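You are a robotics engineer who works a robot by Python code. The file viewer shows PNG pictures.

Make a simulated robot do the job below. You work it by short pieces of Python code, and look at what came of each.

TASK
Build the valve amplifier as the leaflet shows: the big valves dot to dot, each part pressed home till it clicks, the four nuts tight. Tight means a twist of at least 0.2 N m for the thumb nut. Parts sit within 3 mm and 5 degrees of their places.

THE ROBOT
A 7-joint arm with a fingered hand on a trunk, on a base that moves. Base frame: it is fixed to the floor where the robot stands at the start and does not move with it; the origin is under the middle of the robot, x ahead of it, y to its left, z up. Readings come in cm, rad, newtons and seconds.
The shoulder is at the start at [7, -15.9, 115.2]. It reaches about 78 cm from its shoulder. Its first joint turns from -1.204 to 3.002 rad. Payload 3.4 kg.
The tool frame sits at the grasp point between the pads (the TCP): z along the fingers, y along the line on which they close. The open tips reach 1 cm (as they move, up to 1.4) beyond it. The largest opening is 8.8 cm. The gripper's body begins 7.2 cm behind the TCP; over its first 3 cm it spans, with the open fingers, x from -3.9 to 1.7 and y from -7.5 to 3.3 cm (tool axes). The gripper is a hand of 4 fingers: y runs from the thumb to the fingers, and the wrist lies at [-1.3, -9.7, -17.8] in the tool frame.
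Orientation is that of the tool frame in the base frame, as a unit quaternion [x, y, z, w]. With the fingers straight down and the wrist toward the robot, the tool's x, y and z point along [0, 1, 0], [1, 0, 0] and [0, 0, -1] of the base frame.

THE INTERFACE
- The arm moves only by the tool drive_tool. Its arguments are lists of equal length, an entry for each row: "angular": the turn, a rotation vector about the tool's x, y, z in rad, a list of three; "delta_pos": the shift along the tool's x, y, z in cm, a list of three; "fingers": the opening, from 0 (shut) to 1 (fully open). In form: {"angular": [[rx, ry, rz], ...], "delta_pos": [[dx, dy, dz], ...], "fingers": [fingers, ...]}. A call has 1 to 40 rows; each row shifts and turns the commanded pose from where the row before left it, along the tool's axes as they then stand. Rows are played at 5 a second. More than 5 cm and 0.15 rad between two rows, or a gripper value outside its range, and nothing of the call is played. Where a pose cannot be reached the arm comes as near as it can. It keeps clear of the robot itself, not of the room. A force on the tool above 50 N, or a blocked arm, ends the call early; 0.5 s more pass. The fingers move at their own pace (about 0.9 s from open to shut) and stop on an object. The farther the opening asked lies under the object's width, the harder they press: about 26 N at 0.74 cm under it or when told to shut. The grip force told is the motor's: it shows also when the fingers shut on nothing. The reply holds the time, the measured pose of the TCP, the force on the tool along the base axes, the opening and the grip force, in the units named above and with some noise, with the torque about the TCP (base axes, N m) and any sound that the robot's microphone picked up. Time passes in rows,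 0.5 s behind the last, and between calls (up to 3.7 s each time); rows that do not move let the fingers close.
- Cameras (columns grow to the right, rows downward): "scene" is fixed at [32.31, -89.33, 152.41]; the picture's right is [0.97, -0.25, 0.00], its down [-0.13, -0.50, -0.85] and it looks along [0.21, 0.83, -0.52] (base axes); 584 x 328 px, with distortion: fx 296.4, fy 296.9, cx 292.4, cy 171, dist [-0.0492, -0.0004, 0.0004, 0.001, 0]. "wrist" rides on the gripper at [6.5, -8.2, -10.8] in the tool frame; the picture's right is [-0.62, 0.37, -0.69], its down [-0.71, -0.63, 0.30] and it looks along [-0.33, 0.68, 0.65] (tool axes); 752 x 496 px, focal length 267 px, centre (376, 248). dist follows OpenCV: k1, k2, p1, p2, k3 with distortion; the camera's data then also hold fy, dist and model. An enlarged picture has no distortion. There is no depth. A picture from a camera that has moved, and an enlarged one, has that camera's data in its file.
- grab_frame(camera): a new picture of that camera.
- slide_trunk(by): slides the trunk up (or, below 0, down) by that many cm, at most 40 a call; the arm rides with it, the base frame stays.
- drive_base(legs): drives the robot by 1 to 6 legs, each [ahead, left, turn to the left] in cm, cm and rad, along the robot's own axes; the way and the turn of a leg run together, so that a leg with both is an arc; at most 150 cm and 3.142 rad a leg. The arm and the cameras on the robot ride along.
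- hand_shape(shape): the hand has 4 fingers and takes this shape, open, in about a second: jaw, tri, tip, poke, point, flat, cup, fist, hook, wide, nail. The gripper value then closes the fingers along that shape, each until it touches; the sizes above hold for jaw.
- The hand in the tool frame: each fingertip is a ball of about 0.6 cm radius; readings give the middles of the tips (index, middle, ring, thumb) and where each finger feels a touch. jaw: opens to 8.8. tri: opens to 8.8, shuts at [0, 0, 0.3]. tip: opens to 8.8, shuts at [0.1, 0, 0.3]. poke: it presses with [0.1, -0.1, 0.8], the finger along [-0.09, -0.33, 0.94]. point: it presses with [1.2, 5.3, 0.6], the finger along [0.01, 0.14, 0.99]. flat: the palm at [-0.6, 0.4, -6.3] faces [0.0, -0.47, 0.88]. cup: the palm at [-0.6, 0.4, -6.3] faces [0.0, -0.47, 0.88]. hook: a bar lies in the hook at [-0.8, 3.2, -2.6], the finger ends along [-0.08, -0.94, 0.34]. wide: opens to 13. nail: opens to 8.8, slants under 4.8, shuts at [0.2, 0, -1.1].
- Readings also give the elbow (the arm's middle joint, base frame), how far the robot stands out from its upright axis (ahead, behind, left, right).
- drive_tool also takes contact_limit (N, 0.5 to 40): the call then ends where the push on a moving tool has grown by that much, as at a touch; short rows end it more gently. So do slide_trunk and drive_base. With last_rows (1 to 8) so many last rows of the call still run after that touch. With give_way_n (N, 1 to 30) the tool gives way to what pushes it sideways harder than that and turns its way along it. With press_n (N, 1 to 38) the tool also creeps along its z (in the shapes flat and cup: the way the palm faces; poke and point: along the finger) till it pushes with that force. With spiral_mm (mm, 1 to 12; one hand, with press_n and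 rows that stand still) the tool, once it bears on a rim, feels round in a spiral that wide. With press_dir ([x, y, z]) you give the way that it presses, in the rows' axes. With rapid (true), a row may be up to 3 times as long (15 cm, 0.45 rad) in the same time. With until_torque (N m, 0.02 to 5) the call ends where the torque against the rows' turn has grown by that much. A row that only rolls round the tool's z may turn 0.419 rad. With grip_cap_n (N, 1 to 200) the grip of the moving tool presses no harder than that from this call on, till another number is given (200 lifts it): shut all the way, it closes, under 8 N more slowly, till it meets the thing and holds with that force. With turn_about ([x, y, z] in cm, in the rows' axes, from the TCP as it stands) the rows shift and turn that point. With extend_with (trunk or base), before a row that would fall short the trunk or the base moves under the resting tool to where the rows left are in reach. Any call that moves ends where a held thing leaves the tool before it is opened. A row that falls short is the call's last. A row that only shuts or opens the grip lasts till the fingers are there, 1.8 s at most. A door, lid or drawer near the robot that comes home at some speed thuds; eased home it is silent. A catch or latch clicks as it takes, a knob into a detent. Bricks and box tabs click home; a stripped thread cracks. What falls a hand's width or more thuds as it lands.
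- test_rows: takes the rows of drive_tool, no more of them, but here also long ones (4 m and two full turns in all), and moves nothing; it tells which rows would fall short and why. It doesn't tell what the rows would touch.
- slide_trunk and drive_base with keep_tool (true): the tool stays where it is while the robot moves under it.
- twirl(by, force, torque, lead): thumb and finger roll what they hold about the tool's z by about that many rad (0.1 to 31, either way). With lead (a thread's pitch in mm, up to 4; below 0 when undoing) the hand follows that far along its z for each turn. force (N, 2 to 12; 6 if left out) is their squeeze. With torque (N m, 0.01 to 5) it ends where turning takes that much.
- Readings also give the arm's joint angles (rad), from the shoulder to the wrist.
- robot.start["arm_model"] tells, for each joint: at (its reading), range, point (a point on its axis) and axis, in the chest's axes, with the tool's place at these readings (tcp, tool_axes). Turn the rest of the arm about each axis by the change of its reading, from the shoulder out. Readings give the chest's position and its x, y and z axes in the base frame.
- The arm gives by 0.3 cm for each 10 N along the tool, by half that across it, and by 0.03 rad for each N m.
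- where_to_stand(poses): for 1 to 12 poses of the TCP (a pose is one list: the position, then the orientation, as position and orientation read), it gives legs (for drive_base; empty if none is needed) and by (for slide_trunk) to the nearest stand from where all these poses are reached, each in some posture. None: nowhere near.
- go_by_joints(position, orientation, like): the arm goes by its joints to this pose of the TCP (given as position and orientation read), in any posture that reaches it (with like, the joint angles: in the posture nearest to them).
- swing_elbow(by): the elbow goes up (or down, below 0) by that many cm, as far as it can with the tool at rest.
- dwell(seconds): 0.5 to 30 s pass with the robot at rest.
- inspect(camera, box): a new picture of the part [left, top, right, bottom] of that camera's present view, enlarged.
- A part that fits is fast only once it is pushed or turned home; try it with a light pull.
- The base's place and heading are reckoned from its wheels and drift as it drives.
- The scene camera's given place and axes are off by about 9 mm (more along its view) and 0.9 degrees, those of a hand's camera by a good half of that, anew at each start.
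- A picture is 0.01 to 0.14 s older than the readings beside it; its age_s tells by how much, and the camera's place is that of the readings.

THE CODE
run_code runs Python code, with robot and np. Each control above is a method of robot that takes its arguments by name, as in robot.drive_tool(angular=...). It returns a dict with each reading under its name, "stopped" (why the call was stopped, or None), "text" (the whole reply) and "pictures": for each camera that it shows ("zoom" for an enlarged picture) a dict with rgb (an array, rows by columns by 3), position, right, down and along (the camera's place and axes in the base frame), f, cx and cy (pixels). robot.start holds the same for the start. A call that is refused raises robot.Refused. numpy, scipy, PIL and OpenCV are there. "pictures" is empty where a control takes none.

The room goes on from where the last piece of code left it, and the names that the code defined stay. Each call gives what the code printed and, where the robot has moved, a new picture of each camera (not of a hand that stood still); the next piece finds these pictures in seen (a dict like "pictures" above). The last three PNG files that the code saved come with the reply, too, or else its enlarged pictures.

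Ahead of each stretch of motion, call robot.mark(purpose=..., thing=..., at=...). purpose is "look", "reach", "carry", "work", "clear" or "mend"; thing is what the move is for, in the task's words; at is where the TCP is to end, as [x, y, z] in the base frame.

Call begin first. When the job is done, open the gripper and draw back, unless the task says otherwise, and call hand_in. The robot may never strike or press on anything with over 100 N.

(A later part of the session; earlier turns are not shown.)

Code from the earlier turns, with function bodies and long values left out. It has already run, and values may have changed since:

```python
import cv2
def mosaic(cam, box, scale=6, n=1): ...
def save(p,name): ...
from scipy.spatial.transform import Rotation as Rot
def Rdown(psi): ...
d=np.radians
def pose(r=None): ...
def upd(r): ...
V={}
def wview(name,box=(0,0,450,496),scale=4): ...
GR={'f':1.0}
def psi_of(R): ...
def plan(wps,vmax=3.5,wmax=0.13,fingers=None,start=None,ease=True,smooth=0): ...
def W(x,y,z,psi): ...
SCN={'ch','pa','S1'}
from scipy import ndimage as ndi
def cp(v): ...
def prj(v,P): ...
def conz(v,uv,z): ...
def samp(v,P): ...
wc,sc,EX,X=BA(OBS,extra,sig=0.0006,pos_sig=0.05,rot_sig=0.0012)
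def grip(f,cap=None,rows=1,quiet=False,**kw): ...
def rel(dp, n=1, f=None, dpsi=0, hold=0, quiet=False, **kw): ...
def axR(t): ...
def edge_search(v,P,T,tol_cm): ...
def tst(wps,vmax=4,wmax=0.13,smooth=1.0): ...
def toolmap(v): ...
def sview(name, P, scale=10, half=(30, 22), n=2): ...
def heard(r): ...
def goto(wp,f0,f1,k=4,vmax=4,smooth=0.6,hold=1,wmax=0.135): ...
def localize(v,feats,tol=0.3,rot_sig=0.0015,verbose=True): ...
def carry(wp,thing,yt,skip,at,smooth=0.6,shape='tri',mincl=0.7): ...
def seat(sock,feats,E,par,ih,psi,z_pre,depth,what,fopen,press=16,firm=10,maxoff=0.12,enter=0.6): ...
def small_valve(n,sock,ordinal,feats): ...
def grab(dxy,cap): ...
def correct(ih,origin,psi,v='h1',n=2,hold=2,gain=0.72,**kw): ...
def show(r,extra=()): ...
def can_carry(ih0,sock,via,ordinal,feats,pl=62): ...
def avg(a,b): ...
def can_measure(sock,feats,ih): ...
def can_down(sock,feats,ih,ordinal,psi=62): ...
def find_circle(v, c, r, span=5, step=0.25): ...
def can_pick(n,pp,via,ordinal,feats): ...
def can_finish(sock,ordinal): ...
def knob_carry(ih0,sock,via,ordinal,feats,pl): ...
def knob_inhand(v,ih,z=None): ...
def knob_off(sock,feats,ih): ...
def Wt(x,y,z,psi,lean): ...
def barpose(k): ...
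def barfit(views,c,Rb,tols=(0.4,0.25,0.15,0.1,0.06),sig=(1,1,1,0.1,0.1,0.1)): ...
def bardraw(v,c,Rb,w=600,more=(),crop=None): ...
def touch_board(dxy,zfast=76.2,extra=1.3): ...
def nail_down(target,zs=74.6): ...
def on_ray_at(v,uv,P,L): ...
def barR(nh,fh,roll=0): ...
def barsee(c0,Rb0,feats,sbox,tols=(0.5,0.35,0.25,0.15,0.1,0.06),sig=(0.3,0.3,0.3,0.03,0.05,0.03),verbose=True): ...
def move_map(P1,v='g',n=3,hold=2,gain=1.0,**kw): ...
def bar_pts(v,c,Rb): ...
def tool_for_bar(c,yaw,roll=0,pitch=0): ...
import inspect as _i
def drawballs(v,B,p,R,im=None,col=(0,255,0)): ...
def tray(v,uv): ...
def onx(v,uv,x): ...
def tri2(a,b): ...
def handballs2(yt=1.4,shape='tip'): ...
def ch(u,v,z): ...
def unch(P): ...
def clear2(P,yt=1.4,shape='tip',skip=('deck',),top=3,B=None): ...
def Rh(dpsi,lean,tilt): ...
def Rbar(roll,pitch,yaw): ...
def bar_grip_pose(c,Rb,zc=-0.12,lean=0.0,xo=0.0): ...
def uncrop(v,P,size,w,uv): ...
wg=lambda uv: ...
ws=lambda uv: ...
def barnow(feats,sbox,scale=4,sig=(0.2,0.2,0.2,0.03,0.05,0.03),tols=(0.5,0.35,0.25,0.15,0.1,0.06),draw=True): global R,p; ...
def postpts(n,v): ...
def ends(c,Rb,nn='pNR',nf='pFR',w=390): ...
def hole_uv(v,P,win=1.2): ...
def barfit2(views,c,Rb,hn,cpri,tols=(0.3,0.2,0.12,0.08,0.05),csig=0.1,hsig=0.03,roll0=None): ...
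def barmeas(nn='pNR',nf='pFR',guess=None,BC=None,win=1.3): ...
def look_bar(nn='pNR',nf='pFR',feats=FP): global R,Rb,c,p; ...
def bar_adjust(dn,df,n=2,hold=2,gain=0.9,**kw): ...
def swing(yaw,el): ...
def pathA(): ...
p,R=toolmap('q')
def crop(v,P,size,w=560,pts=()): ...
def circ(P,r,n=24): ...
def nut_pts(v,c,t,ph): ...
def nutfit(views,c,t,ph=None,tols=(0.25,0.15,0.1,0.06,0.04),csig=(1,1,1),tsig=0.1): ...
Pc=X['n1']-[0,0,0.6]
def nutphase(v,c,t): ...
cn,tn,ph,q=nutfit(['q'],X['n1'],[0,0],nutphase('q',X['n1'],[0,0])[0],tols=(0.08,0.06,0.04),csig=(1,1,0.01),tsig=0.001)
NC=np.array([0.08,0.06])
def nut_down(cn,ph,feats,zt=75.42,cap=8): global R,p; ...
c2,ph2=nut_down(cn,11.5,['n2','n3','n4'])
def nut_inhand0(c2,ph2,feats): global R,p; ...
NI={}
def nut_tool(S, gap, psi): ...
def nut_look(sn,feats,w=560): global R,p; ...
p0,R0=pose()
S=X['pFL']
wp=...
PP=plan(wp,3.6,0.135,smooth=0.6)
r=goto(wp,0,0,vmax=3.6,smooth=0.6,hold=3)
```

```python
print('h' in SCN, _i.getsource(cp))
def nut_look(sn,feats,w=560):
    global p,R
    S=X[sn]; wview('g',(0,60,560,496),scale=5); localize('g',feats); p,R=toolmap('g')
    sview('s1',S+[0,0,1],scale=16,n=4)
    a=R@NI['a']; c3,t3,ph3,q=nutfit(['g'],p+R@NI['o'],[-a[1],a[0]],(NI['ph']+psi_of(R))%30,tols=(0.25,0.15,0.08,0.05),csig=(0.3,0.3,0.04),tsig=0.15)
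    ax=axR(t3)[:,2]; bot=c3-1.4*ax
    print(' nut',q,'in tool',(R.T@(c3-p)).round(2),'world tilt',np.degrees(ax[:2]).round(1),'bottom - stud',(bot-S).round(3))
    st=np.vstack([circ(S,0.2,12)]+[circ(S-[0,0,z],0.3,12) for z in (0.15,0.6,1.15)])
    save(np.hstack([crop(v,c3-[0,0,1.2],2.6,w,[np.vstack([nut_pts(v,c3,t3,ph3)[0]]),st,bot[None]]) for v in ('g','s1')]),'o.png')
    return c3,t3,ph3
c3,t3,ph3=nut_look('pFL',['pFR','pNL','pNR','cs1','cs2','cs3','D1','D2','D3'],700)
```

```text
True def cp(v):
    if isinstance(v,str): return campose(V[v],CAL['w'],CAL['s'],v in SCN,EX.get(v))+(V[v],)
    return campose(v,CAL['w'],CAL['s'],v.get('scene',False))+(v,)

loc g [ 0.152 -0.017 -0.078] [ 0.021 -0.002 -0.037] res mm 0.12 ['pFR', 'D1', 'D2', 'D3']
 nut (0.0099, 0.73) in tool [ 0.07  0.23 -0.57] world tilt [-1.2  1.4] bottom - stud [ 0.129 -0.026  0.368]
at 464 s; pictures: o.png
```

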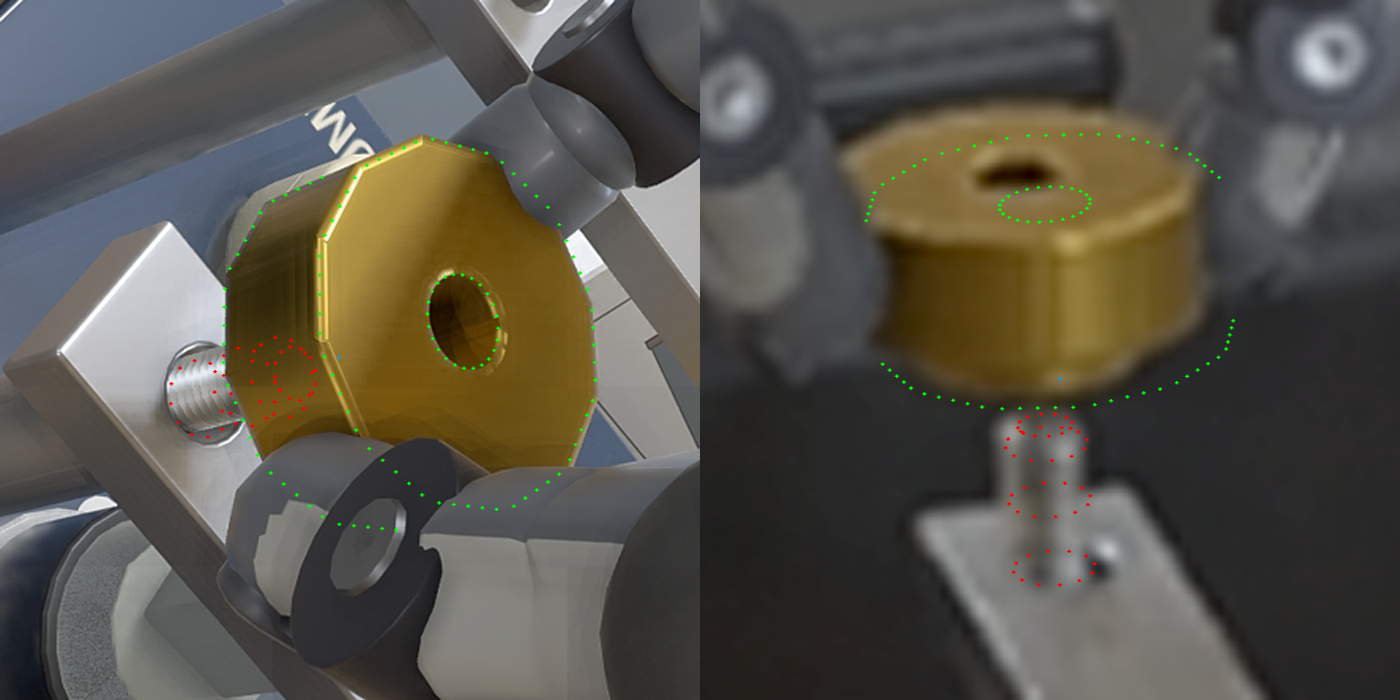

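```python
def lateral(v,P,zs,r,win=0.16):
    # sideways offset of an upright cylinder's outline from P, in view v
    o=cp(v)[0]; e=np.cross(P-o,[0,0,1.]); e/=np.linalg.norm(e); s=np.arange(-r-win-0.1,r+win+0.1,0.01)
    I=np.sqrt(samp(v,np.array(P)[None,None]*[1,1,0]+np.array(zs)[:,None,None]*[0,0,1.]+s[None,:,None]*e).astype(float)+6)
    g=np.linalg.norm(ndi.gaussian_filter1d(I.mean(0),2.5 if v not in SCN else 4,axis=0,order=1),axis=1); best=(0,0,0)
    for dx in np.arange(-win,win,0.005):
        for rr in (r-0.03,r-0.015,r,r+0.015,r+0.03):
            sc=np.sqrt(np.interp(dx-rr,s,g)*np.interp(dx+rr,s,g))
            if sc>best[0]: best=(sc,dx,rr)
    return e[:2],best[1],best[2]
def nut_rel(sn,c3,t3,ph3,w=700,zw=(-1.1,-0.8),zs_=(-0.9,-0.2)):
    S=X[sn]
    c4,t4,ph4,q=nutfit(['g','s1'],c3,t3,ph3,tols=(0.35,0.25,0.15,0.08,0.05),csig=(0.5,0.5,0.5),tsig=0.05)
    L=[lateral('g',S,S[2]+np.linspace(*zw,12),0.29),lateral('s1',S,S[2]+np.linspace(*zs_,12),0.3)]
    ds=np.linalg.solve(np.array([l[0] for l in L]),[l[1] for l in L]); S2=S+np.r_[ds,0]
    ax=axR(t4)[:,2]; bot=c4-1.4*ax
    print(' nut',q,'shift',(c4-c3).round(2),'tilt',np.degrees(ax[:2]).round(1),'stud',[(round(l[1],3),round(l[2],3)) for l in L],ds.round(3),'bottom - stud',(bot-S2).round(3))
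    st=np.vstack([circ(S2,0.2,12)]+[circ(S2-[0,0,z],0.3,12) for z in (0.15,0.6,1.15)])
    save(np.hstack([crop(v,c4-[0,0,1.2],2.6,w,[np.vstack([nut_pts(v,c4,t4,ph4)[0]]),st,bot[None]]) for v in ('g','s1')]),'o.png')
    return bot-S2,c4,t4,ph4
off,c4,t4,ph4=nut_rel('pFL',c3+[-0.15,0.08,0.17],t3,ph3)
```

```text
nut (0.0177, 0.53) shift [-0.04 -0.    0.05] tilt [1.3 0.9] stud [(np.float64(0.05), 0.29), (np.float64(-0.06), 0.3)] [-0.063 -0.025] bottom - stud [-0.057  0.092  0.585]
at 464 s; pictures: o.png
```

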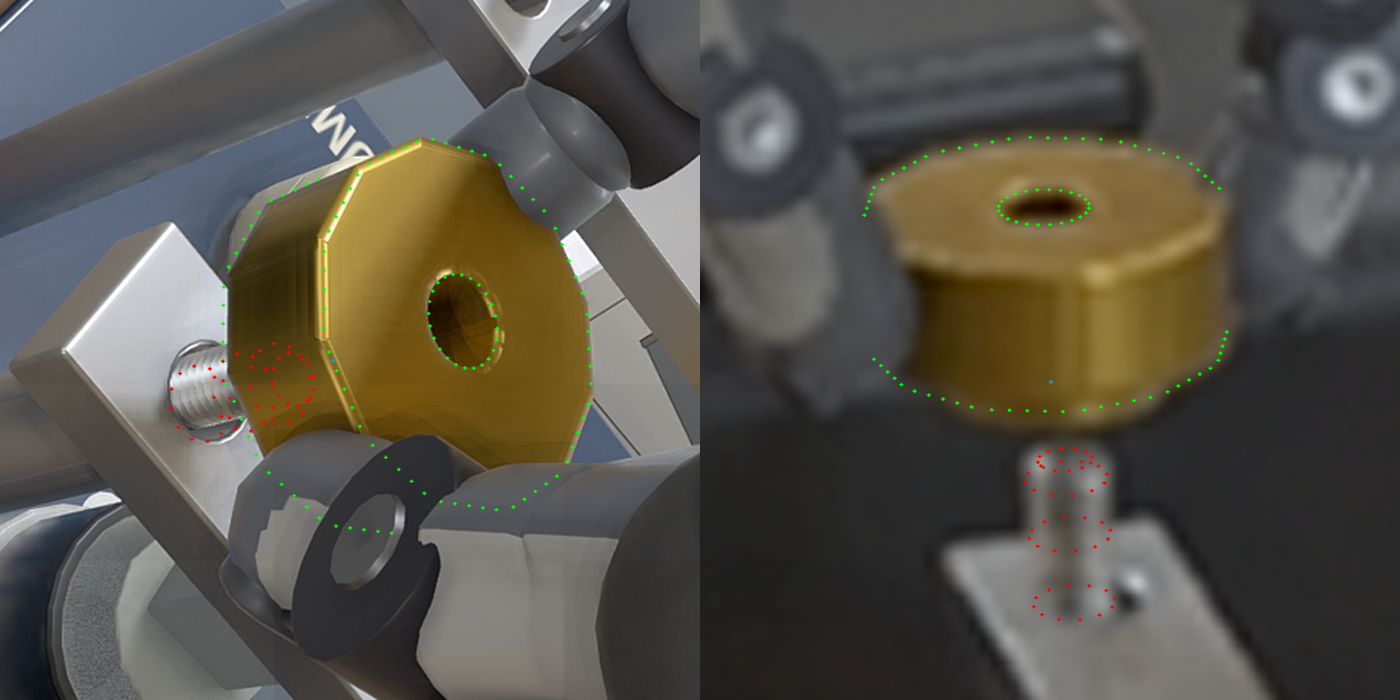

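```python
S=X['pFL']
for zz in ((-6,-4),(-9,-6),(-12,-9)): print(zz,lateral('g',S,S[2]+np.linspace(*zz,12),0.6),lateral('s1',S,S[2]+np.linspace(*zz,12),0.6))
print(lateral('g',S,S[2]+np.linspace(-1.0,-0.85,12),0.27))
pp=np.vstack([circ(S-[0,0,z],0.6,24) for z in (4,7,10)]+[circ(S-[0,0,z],0.3,16) for z in (0.8,1.17)])
save(crop('g',S-[0,0,4],4,1000,[pp]),'o.png')
```

```text
(-6, -4) (array([-0.434, -0.901]), np.float64(-0.03499999999999989), 0.585) (array([ 0.993, -0.117]), np.float64(-0.05499999999999991), 0.615)
(-9, -6) (array([-0.434, -0.901]), np.float64(-0.03499999999999989), 0.585) (array([ 0.993, -0.117]), np.float64(-0.0449999999999999), 0.615)
(-12, -9) (array([-0.434, -0.901]), np.float64(-0.014999999999999875), 0.585) (array([ 0.993, -0.117]), np.float64(-0.03499999999999989), 0.615)
(array([-0.434, -0.901]), np.float64(0.04500000000000018), 0.28500000000000003)
at 464 s; pictures: o.png
```

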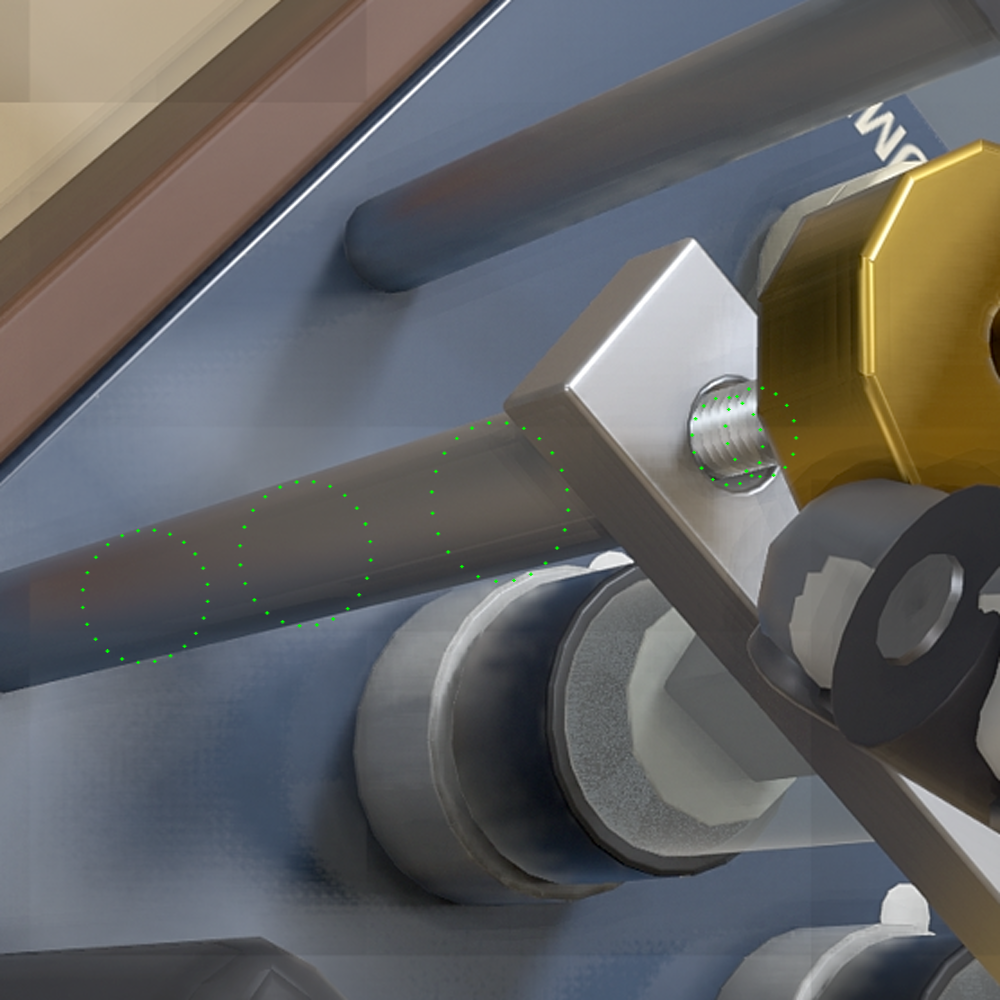

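```python
def nut_rel(sn,c3,t3,ph3,w=600,zw=(-7,-4),zs_=(-6,-3.5)):
    S=X[sn]
    c4,t4,ph4,q=nutfit(['g','s1'],c3,t3,ph3,tols=(0.35,0.25,0.15,0.08,0.05),csig=(0.5,0.5,0.5),tsig=0.05)
    L=[lateral('g',S,S[2]+np.linspace(*zw,12),0.59),lateral('s1',S,S[2]+np.linspace(*zs_,12),0.61)]
    ds=np.linalg.solve(np.array([l[0] for l in L]),[l[1] for l in L]); S2=S+np.r_[ds,0]
    ax=axR(t4)[:,2]; bot=c4-1.4*ax
    print(' nut',q,'shift',(c4-c3).round(2),'tilt',np.degrees(ax[:2]).round(1),'post',[(round(float(l[1]),3),round(l[2],3)) for l in L],ds.round(3),'bottom - stud',(bot-S2).round(3),'top z',round(c4[2]-S[2],2))
    st=np.vstack([circ(S2,0.2,12)]+[circ(S2-[0,0,z],0.3,12) for z in (0.15,0.6,1.15)]+[circ(S2-[0,0,z],0.6,16) for z in (3.5,)])
    save(np.hstack([crop(v,c4-[0,0,1.8],3.0,w,[np.vstack([nut_pts(v,c4,t4,ph4)[0]]),st,bot[None]]) for v in ('g','s1')]),'o.png')
    return bot-S2,c4,t4,ph4
z0=pose()[0][2]
robot.mark(purpose='carry',thing='thumb nut',at=[float(x) for x in pose()[0]-[0,0,0.8]])
r=rel([0.05,0.0,-0.3],n=1,hold=1,quiet=True)
r=rel([0,0,-0.9],n=8,hold=2,contact_limit=2); print('sank',z0-pose()[0][2],r.get('touch'),heard(r))
c3,t3,ph3=nut_look('pFL',['pFR','pNL','pNR','cs1','cs2','cs3','D1','D2','D3'])
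off,c4,t4,ph4=nut_rel('pFL',c3,t3,ph3,700)
```

```text
t 465.9 p [49.54 39.61 94.87] psi 11.9 F [0.8, 0.3, -0.3] w 2.21 g 8.1 STOP stopped in row 6: the force on the tool changed by as much as was aske
sank 0.44999999999998863 [[0.0, 1.43, 0.32], None, None, [-0.08, -1.13, 0.16]] None
loc g [-0.04   0.036  0.004] [-0.092 -0.008 -0.005] res mm 0.16 ['pFR', 'D2', 'D3']
 nut (0.0092, 0.7) in tool [ 0.04  0.26 -0.58] world tilt [-0.5  3.1] bottom - stud [ 0.267  0.035 -0.105]
 nut (0.016, 0.56) shift [-0.16  0.07  0.18] tilt [1.1 1.7] post [(-0.02, 0.59), (-0.06, 0.61)] [-0.055  0.05 ] bottom - stud [0.126 0.085 0.075] top z 1.47
at 466 s; pictures: scene, wrist, o.png
```

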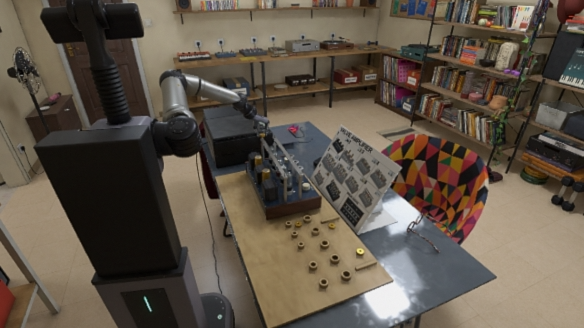

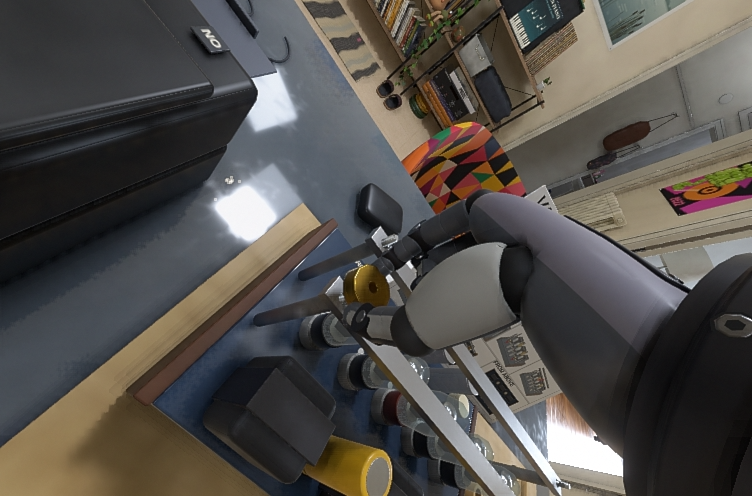

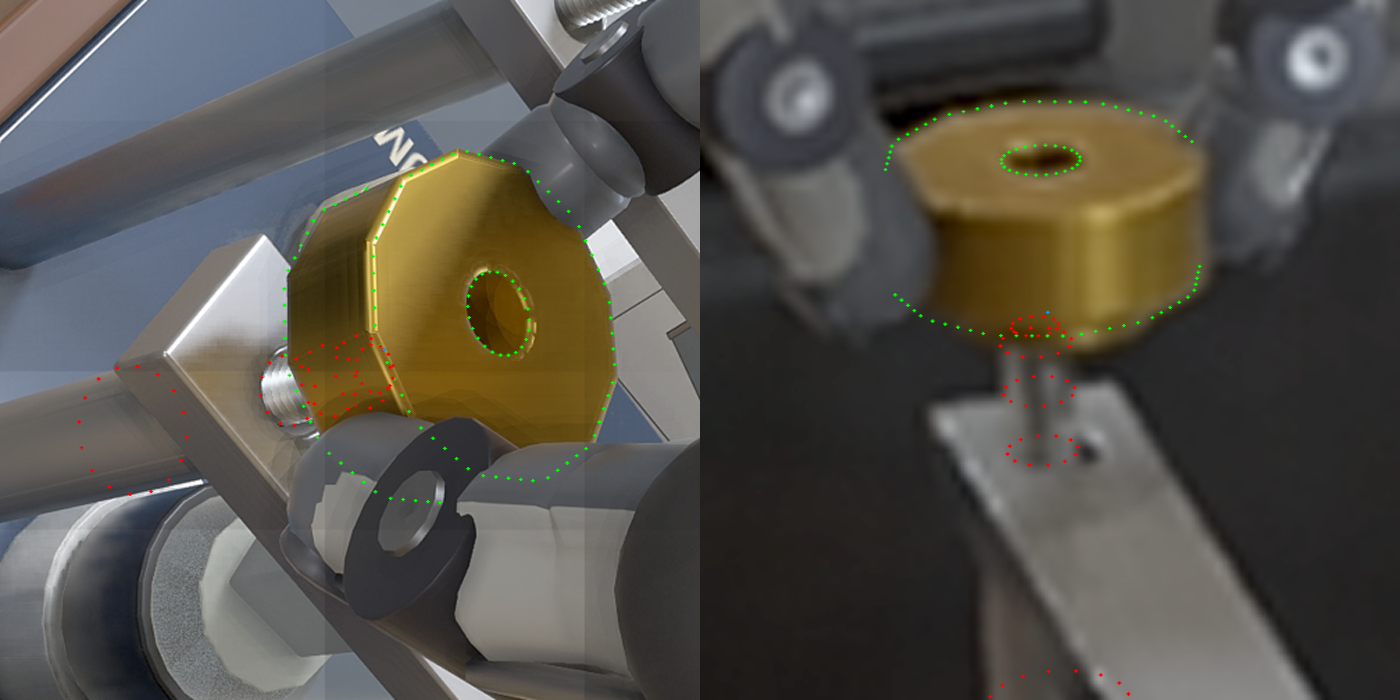

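```python
robot.mark(purpose='work',thing='thumb nut',at=[float(x) for x in pose()[0]-[0.1,0.07,0.2]])
r=rel([-0.10,-0.07,0.0],n=1,hold=1,quiet=True)
r=grip(0,rows=5,press_n=2); print(r.get('touch'),heard(r))
FN=['pFR','pNL','pNR','cs1','cs2','cs3','D1','D2','D3']
c3,t3,ph3=nut_look('pFL',FN)
off,c4,t4,ph4=nut_rel('pFL',c3,t3,ph3,700)
```

```text
t 468.5 p [49.24 39.5  94.37] psi 11.9 F [0.0, -0.2, -0.3] w 2.16 g 7.8 mF [-0.24, -0.04, -0.42] | fingertips [[-0.01, 1.72, 0.28], [-0.73, -0.18, -4.93], [-2.15, -0.41, -5.47], [0.02, -1.69, 0.17]]
[[-0.01, 1.26, 0.34], None, None, [0.01, -1.27, 0.16]] None
loc g [ 0.008  0.049 -0.006] [-0.046 -0.001  0.004] res mm 0.14 ['pFR', 'D2', 'D3']
 nut (0.0108, 0.73) in tool [ 0.08  0.2  -0.58] world tilt [-1.6  2.2] bottom - stud [ 0.152  0.071 -0.558]
 nut (0.017, 0.54) shift [-0.13  0.06  0.17] tilt [0.6 1.4] post [(-0.02, 0.59), (-0.05, 0.61)] [-0.045  0.045] bottom - stud [ 0.009  0.11  -0.391] top z 1.01
at 469 s; pictures: scene, wrist, o.png
```

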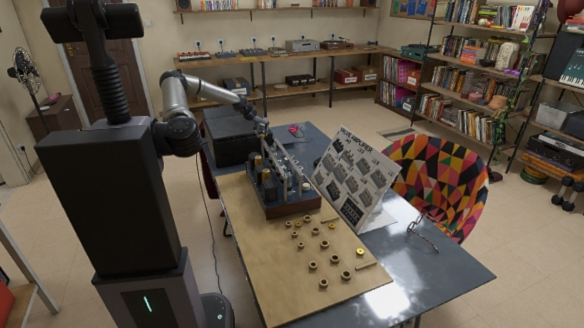

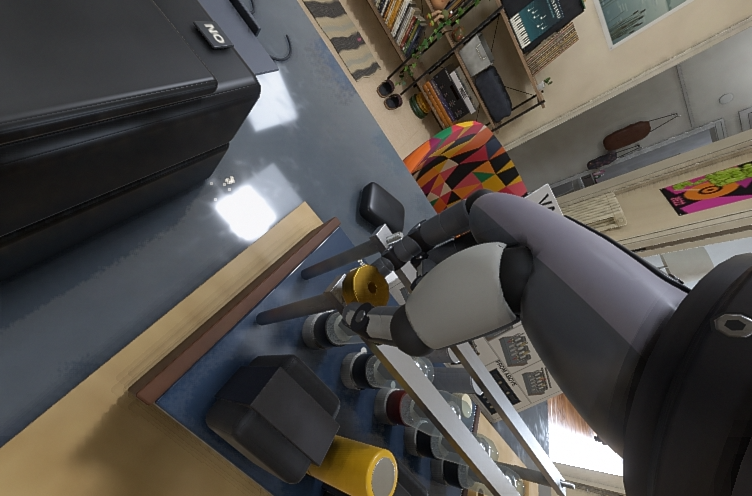

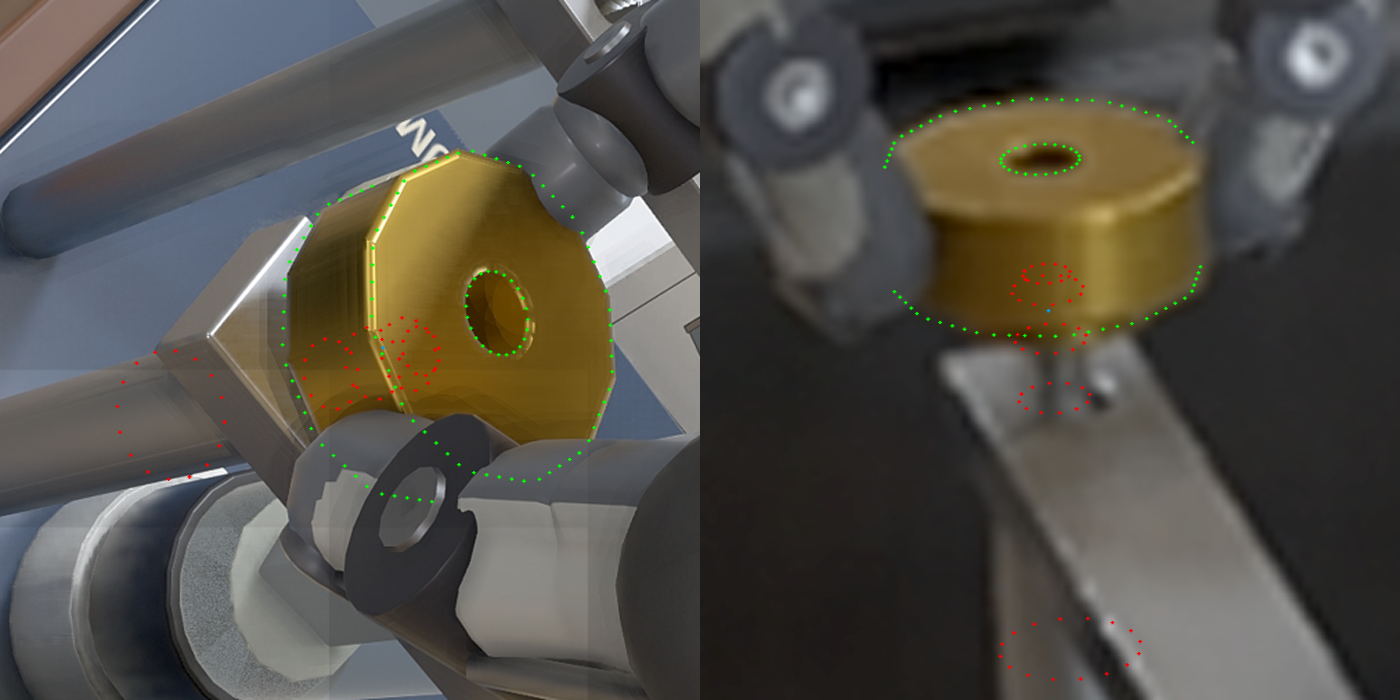

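```python
r=grip(0,rows=5,press_n=2); print(r.get('touch'),heard(r)); print(r['text'][-400:])
c3,t3,ph3=nut_look('pFL',FN)
off,c4,t4,ph4=nut_rel('pFL',c3,t3,ph3,700)
```

```text
t 469.7 p [49.38 39.53 93.98] psi 11.9 F [-0.4, -1.1, 1.0] w 2.11 g 7.7 mF [0.0, -1.63, -0.02] | fingertips [[0.01, 1.64, 0.27], [-0.73, -0.18, -4.93], [-2.15, -0.41, -5.47], [0.0, -1.65, 0.27]]
[[-0.01, 1.31, 0.33], None, None, [-0.12, -1.2, 0.3]] None
 angles: [1.993, -0.293, -0.934, 1.649, 0.901, -0.461, 0.356]
elbow: [16.78, 24.26, 124.99]
joints allow a turn about the tool's z of: [1.571, -2.793]
trunk travel left (down, up): [-77.4, 6.6]
robot x, y, heading: [3.99, -7.05, 1.489]
stands out: [55.9, 23.4, 25.8, 45.3]
chest position: [4.24, -7.24, 115.14]
chest axes: [[0.0795, 0.9968, -0.0002], [-0.9968, 0.0795, 0.0009], [0.0009, 0.0001, 1.0]]
loc g [-0.067 -0.061 -0.077] [-0.067  0.008  0.004] res mm 0.12 ['pFR', 'D2', 'D3']
 nut (0.0122, 0.63) in tool [ 0.01  0.1  -0.57] world tilt [-3.2 -2. ] bottom - stud [ 0.099  0.058 -0.869]
 nut (0.0177, 0.56) shift [-0.09  0.05  0.13] tilt [-1.6 -3.1] post [(-0.03, 0.59), (-0.05, 0.61)] [-0.044  0.055] bottom - stud [ 0.015  0.075 -0.736] top z 0.66
at 470 s; pictures: scene, wrist, o.png
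```

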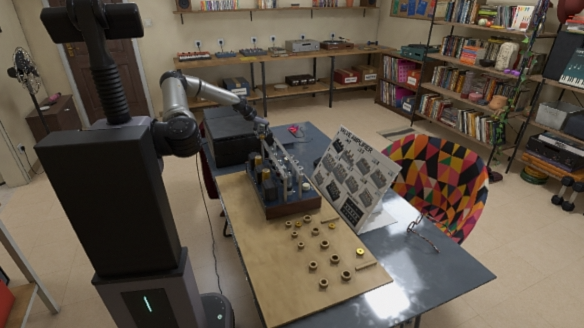

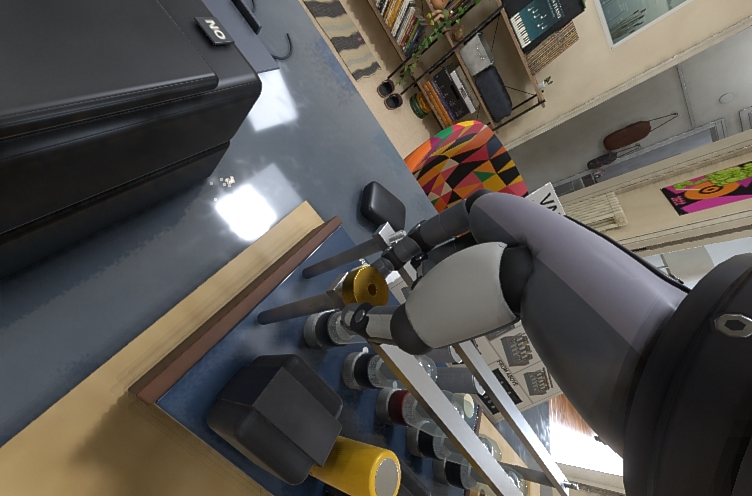

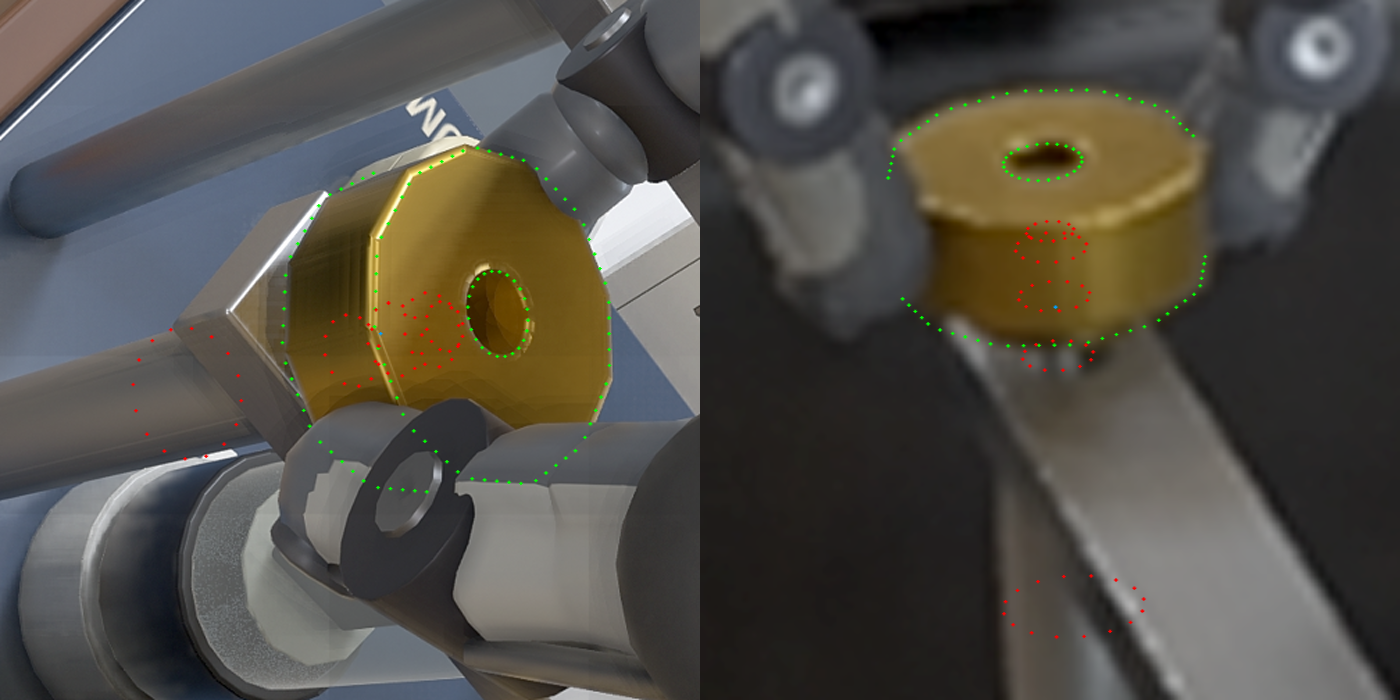

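```python
robot.mark(purpose='work',thing='thumb nut',at=[float(x) for x in pose()[0]-[0,0,0.4]])
R_=pose()[1]; dl=[float(x) for x in R_.T@np.array([0,-0.07,0])]
r=upd(robot.drive_tool(angular=[[0,0,0]]*4,delta_pos=[dl]+[[0,0,0]]*3,fingers=[0.]*4,press_n=2.5)); show(r); print(heard(r))
c3,t3,ph3=nut_look('pFL',FN); off,c4,t4,ph4=nut_rel('pFL',c3,t3,ph3,700)
r=upd(robot.twirl(by=6.3,force=6,lead=1.0,torque=0.1)); print(r['text'])
c3,t3,ph3=nut_look('pFL',FN); off,c4,t4,ph4=nut_rel('pFL',c3,t3,ph3,700)
```

```text
t 470.7 p [49.37 39.5  93.95] psi 11.9 F [1.1, -0.8, 1.7] w 2.11 g 8.0 mF [0.06, -1.03, 1.34]
None
loc g [-0.056 -0.057 -0.095] [-0.052  0.007 -0.005] res mm 0.14 ['pFR', 'D2', 'D3']
 nut (0.013, 0.63) in tool [ 0.03  0.14 -0.58] world tilt [-3.1 -1.3] bottom - stud [ 0.14   0.035 -0.908]
 nut (0.0161, 0.58) shift [-0.13  0.06  0.19] tilt [-0.4 -2.5] post [(-0.03, 0.59), (-0.05, 0.61)] [-0.044  0.055] bottom - stud [-0.011  0.073 -0.724] top z 0.67
clock: 493.1
position: [49.4, 39.4, 93.77]
orientation: [0.63, 0.776, -0.009, 0.002]
contact_force: [0.0, 0.4, -0.2]
wrist_torque: [-0.02, 0.02, -0.01]
width: 2.47
grasp_force: 0.0
shape: tip
fingertips: [[0.8, 1.86, 0.32], [-0.66, -0.28, -4.37], [-2.07, -0.53, -4.99], [-0.85, -1.82, 0.31]]
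joint angles: [1.991, -0.293, -0.929, 1.651, 0.902, -0.456, 0.354]
elbow: [16.7, 24.54, 124.58]
trunk travel left (down, up): [-77.4, 6.6]
robot x, y, heading: [3.99, -7.04, 1.489]
stands out: [55.9, 23.4, 25.8, 45.3]
chest position: [4.36, -7.24, 115.2]
chest axes: [[0.0794, 0.9968, -0.0009], [-0.9968, 0.0794, 0.001], [0.0011, 0.0008, 1.0]]
fingers rolled: 6.353
strokes: 11
loc g [ 0.001 -0.06   0.016] [ 0.001 -0.001 -0.018] res mm 0.04 ['D2', 'D3']
 nut (0.0114, 0.67) in tool [-0.07  0.21 -0.58] world tilt [-3.1 -0. ] bottom - stud [ 0.231 -0.091 -1.123]
 nut (0.0192, 0.51) shift [-0.25  0.13  0.3 ] tilt [-1. -2.] post [(0.01, 0.59), (-0.05, 0.61)] [-0.049  0.013] bottom - stud [-0.019  0.074 -0.823] top z 0.58
at 493 s; pictures: scene, wrist, o.png
```

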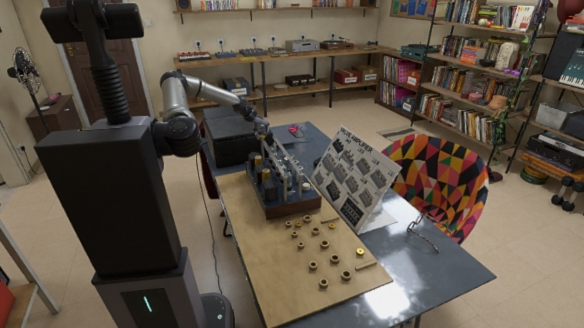

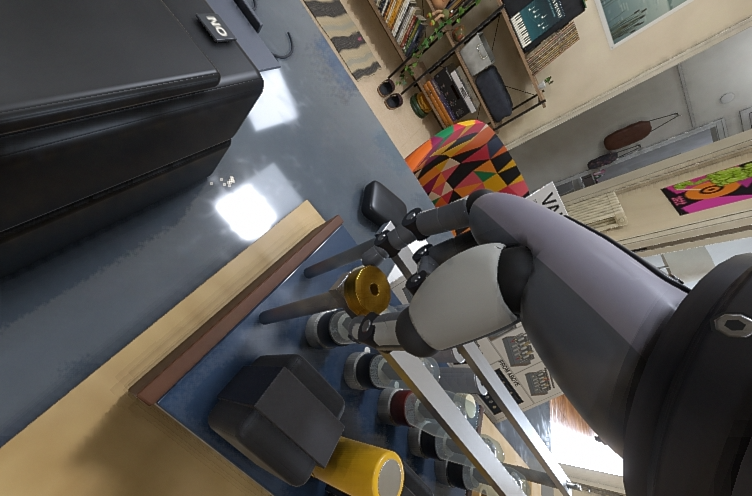

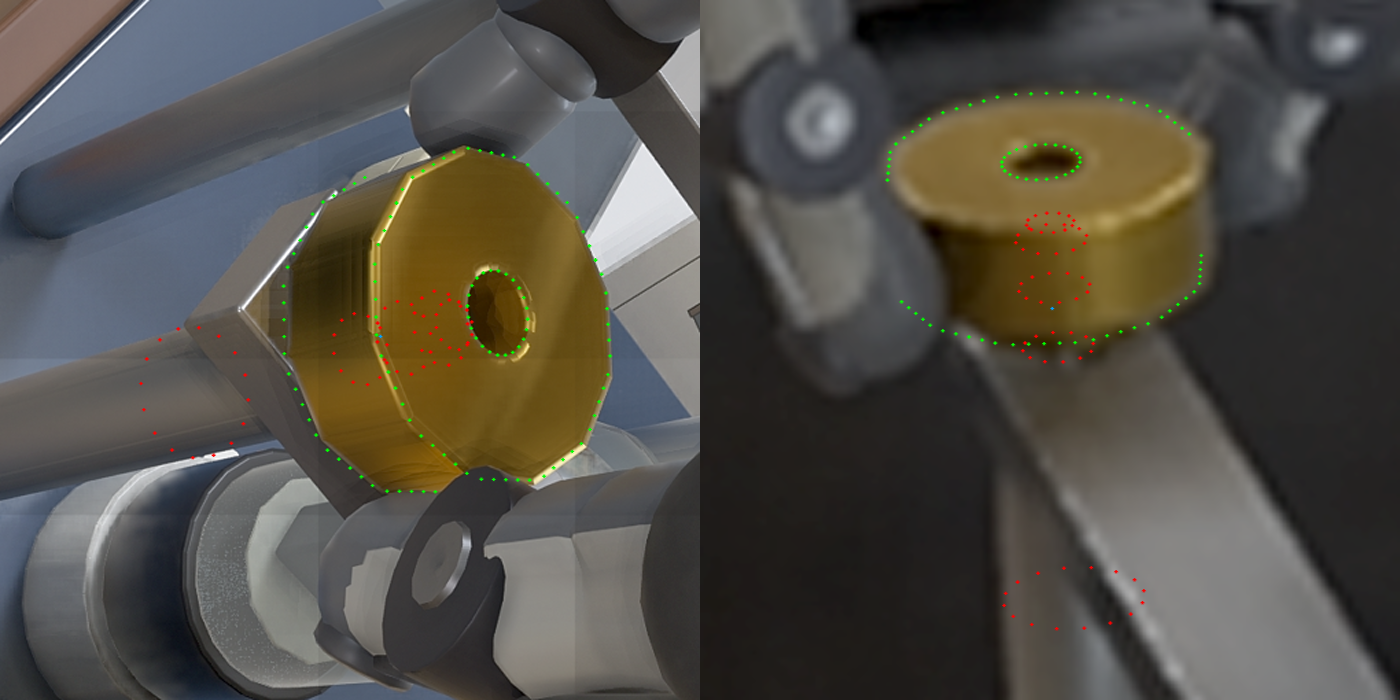

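```python
r=upd(robot.twirl(by=17,force=6,lead=1.0,torque=0.3)); print('\n'.join(l for l in r['text'].split('\n') if not l.startswith(('chest','trunk','robot x','stands','elbow','joint angles'))))
c3,t3,ph3=nut_look('pFL',FN); off,c4,t4,ph4=nut_rel('pFL',c3,t3,ph3,700)
```

```text
clock: 548.6
position: [49.33, 39.48, 93.45]
orientation: [0.63, 0.776, -0.009, 0.002]
contact_force: [-0.6, -0.3, 0.0]
mean force: [-1.3, -0.18, 0.1]
wrist_torque: [0.01, 0.02, -0.02]
width: 2.1
grasp_force: 0.0
shape: tip
fingertips: [[0.78, 2.07, 0.39], [-0.69, -0.18, -4.18], [-2.13, -0.59, -4.88], [-0.84, -1.76, 0.35]]
fingers rolled: 17.017
strokes: 27
loc g [ 0.202 -0.205 -0.168] [-0.004 -0.015 -0.008] res mm 0.17 ['cs2', 'cs3', 'D2', 'D3']
 nut (0.0133, 0.69) in tool [-0.07  0.25 -0.57] world tilt [-3.7 -1.6] bottom - stud [ 0.345 -0.11  -1.484]
 nut (0.0187, 0.54) shift [-0.07  0.03  0.08] tilt [-3.5 -2.3] post [(0.015, 0.575), (-0.05, 0.61)] [-0.049  0.007] bottom - stud [ 0.315 -0.073 -1.4  ] top z -0.0
at 549 s; pictures: scene, wrist, o.png
```

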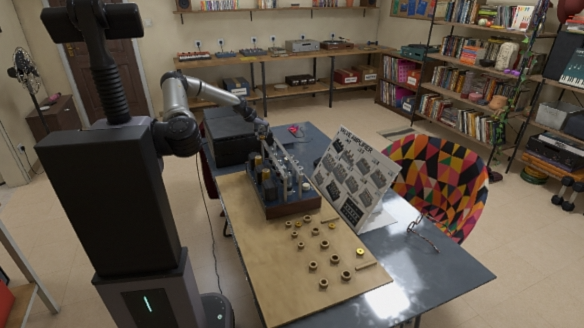

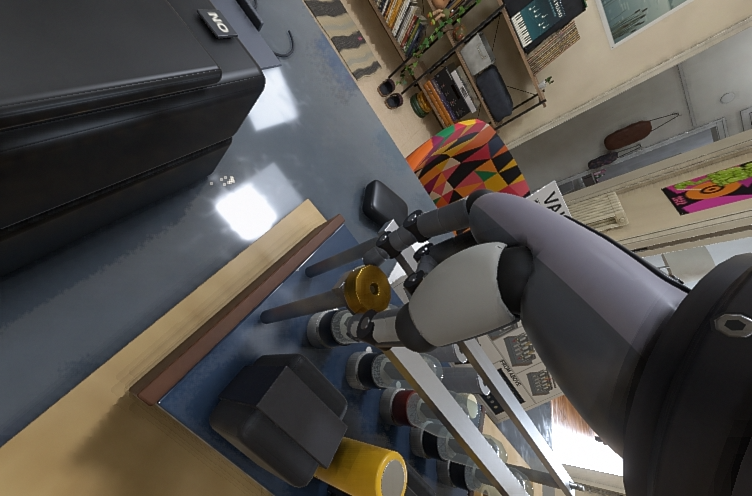

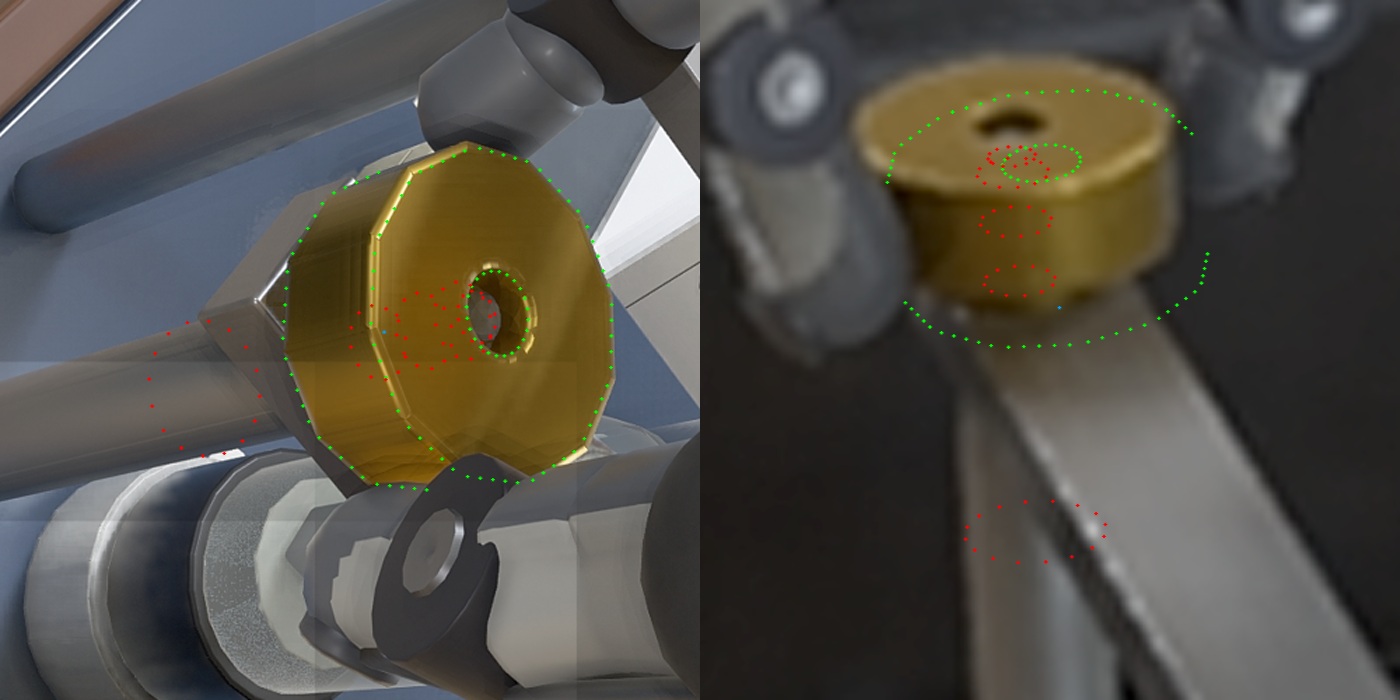

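```python
def brief(r): print('\n'.join(l for l in r['text'].split('\n') if not l.startswith(('chest','trunk','robot x','stands','elbow','joint angles','orientation','shape'))))
def nut_top(sn,feats,dz=0.3,w=600):
    global p,R
    S=X[sn]; wview('g',(0,60,560,496),scale=5); localize('g',feats,verbose=False); p,R=toolmap('g'); sview('s1',S+[0,0,0.5],scale=16,n=4)
    c4,t4,ph4,q=nutfit(['g','s1'],S+[-0.03,0.03,dz],[0,0],None,tols=(0.2,0.12,0.08,0.05),csig=(0.1,0.1,0.2),tsig=0.01)
    print(' nut top - stud top',(c4-S).round(3),q,'in tool',(R.T@(c4-p)).round(2),'phase',nutphase('g',c4,t4))
    save(np.hstack([crop(v,c4-[0,0,0.8],2.6,w,[nut_pts(v,c4,t4,ph4)[0]]) for v in ('g','s1')]),'o.png'); return c4
r=upd(robot.twirl(by=14,force=6,lead=1.0,torque=0.3)); brief(r)
c4=nut_top('pFL',FN)
```

```text
clock: 613.5
position: [49.93, 36.0, 93.76]
contact_force: [0.2, 0.3, 0.3]
mean force: [-0.1, 0.07, 0.03]
wrist_torque: [-0.03, -0.01, 0.02]
width: 0.01
grasp_force: 9.2
fingertips: [[0.39, 0.09, 0.29], [-0.67, -0.33, -4.6], [-2.06, -0.55, -5.25], [-0.2, -0.49, 0.21]]
fingers rolled: 8.727
strokes: 12
stopped: the grip shut on nothing
loc g [-0.038 -0.02  -0.206] [-0.219  0.056  0.105] res mm 0.18 ['pFR', 'cs1', 'cs2', 'D1', 'D2', 'D3']
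 nut top - stud top [0.049 0.031 0.205] (0.0213, 0.46) in tool [-1.45 -3.13 -0.69] phase (np.float64(21.0), np.float64(1.33), np.float64(1.51))
at 614 s; pictures: scene, wrist, o.png
```

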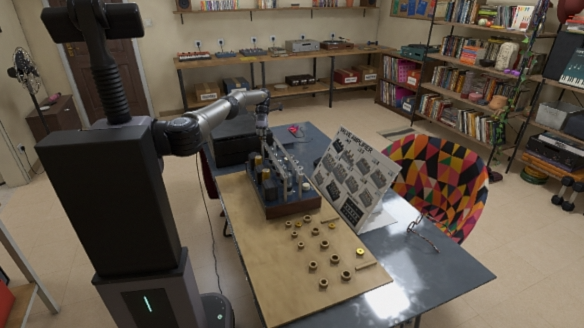

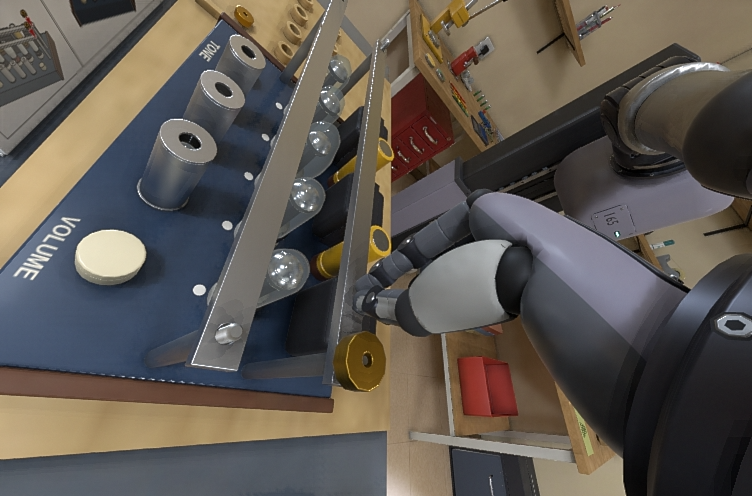

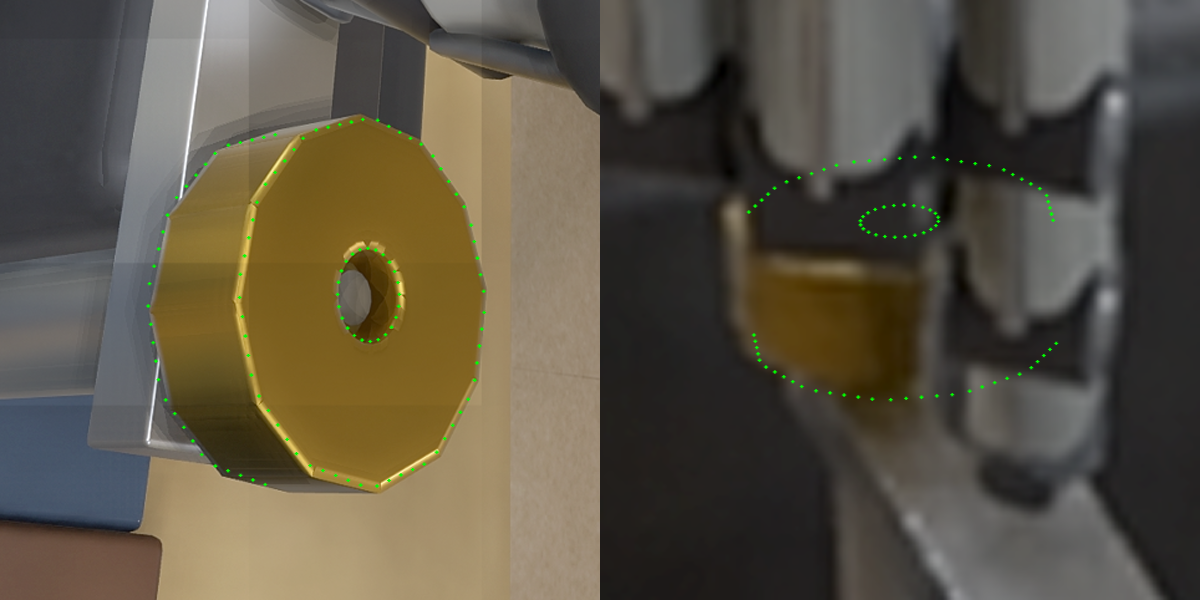

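```python
print(r['text']); print(psi_of(pose()[1]),pose()[1][:,2],unch(pose()[0]),clear2(pose(),0.5,'tip'))
V['sb']=mosaic('scene',[150,60,340,225],scale=6,n=1); SCN.add('sb')
im=drawballs('sb',[],p,R)
for n in ('pNL','pNR','pFR','cs1','cs2','cs3','n2'):
    cv2.circle(im,tuple(np.round(prj('sb',X[n])).astype(int)),2,(255,0,0),-1)
save(im,'o.png')
for n in ('pNL','pNR'):
    sview('s2',X[n]-[0,0,3],scale=14,n=3); print(n,lateral('s2',X[n],np.linspace(86,90,12),0.61))
print(robot.start['arm_model'])
```

```text
clock: 613.5
position: [49.93, 36.0, 93.76]
orientation: [0.988, -0.15, -0.008, 0.021]
contact_force: [0.2, 0.3, 0.3]
mean force: [-0.1, 0.07, 0.03]
wrist_torque: [-0.03, -0.01, 0.02]
width: 0.01
grasp_force: 9.2
shape: tip
fingertips: [[0.39, 0.09, 0.29], [-0.67, -0.33, -4.6], [-2.06, -0.55, -5.25], [-0.2, -0.49, 0.21]]
joint angles: [1.639, 0.382, -0.745, 0.346, 0.469, -2.016, 2.714]
elbow: [34.56, 22.73, 114.95]
trunk travel left (down, up): [-77.5, 6.5]
robot x, y, heading: [3.99, -7.04, 1.489]
stands out: [63.4, 23.4, 25.8, 53.0]
chest position: [4.43, -7.13, 115.26]
chest axes: [[0.0794, 0.9968, -0.001], [-0.9968, 0.0794, 0.0015], [0.0016, 0.0008, 1.0]]
fingers rolled: 8.727
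strokes: 12
stopped: the grip shut on nothing
-107.25365794617925 [-0.022 -0.039 -0.999] [-2.841 13.587 93.76 ] [(0.08, 'barL'), (1.97, 'pFL'), (2.38, 'pFLb')]
pNL (array([ 0.98 , -0.197]), np.float64(-0.014999999999999875), 0.625)
pNR (array([ 0.967, -0.256]), np.float64(-0.024999999999999883), 0.625)
{'at': [2.89952, 0.50929, -1.03603, 1.79507, 0.91787, -0.69708, -1.81322], 'range': [[-1.15192, 2.96706], [-0.40143, 2.56563], [-2.56563, 2.56563], [0.03491, 2.51327], [-2.86234, 2.86234], [-2.00713, 2.00713], [-3.00197, 3.00197]], 'point': [[7.0, -9.01, 0.04], [7.0, -15.68, 0.06], [8.75, -19.75, 7.18], [13.98, -31.42, 22.28], [17.97, -39.1, 17.73], [24.68, -51.53, 3.74], [27.99, -51.54, -0.65]], 'axis': [[0.0, -1.0, 0.0018], [0.9708, -0.0004, -0.2398], [0.2093, -0.486, 0.8485], [0.8949, 0.445, 0.0341], [0.3377, -0.6252, -0.7036], [-0.7754, 0.2389, -0.5845], [0.6015, -0.0024, -0.7989]], 'slides': [False, False, False, False, False, False, False], 'tcp': [34.36, -50.32, -14.05], 'tool_axes': [[0.0005, 1.0, -0.0026], [1.0, -0.0005, -0.0004], [-0.0004, -0.0026, -1.0]]}
at 614 s; pictures: o.png
```

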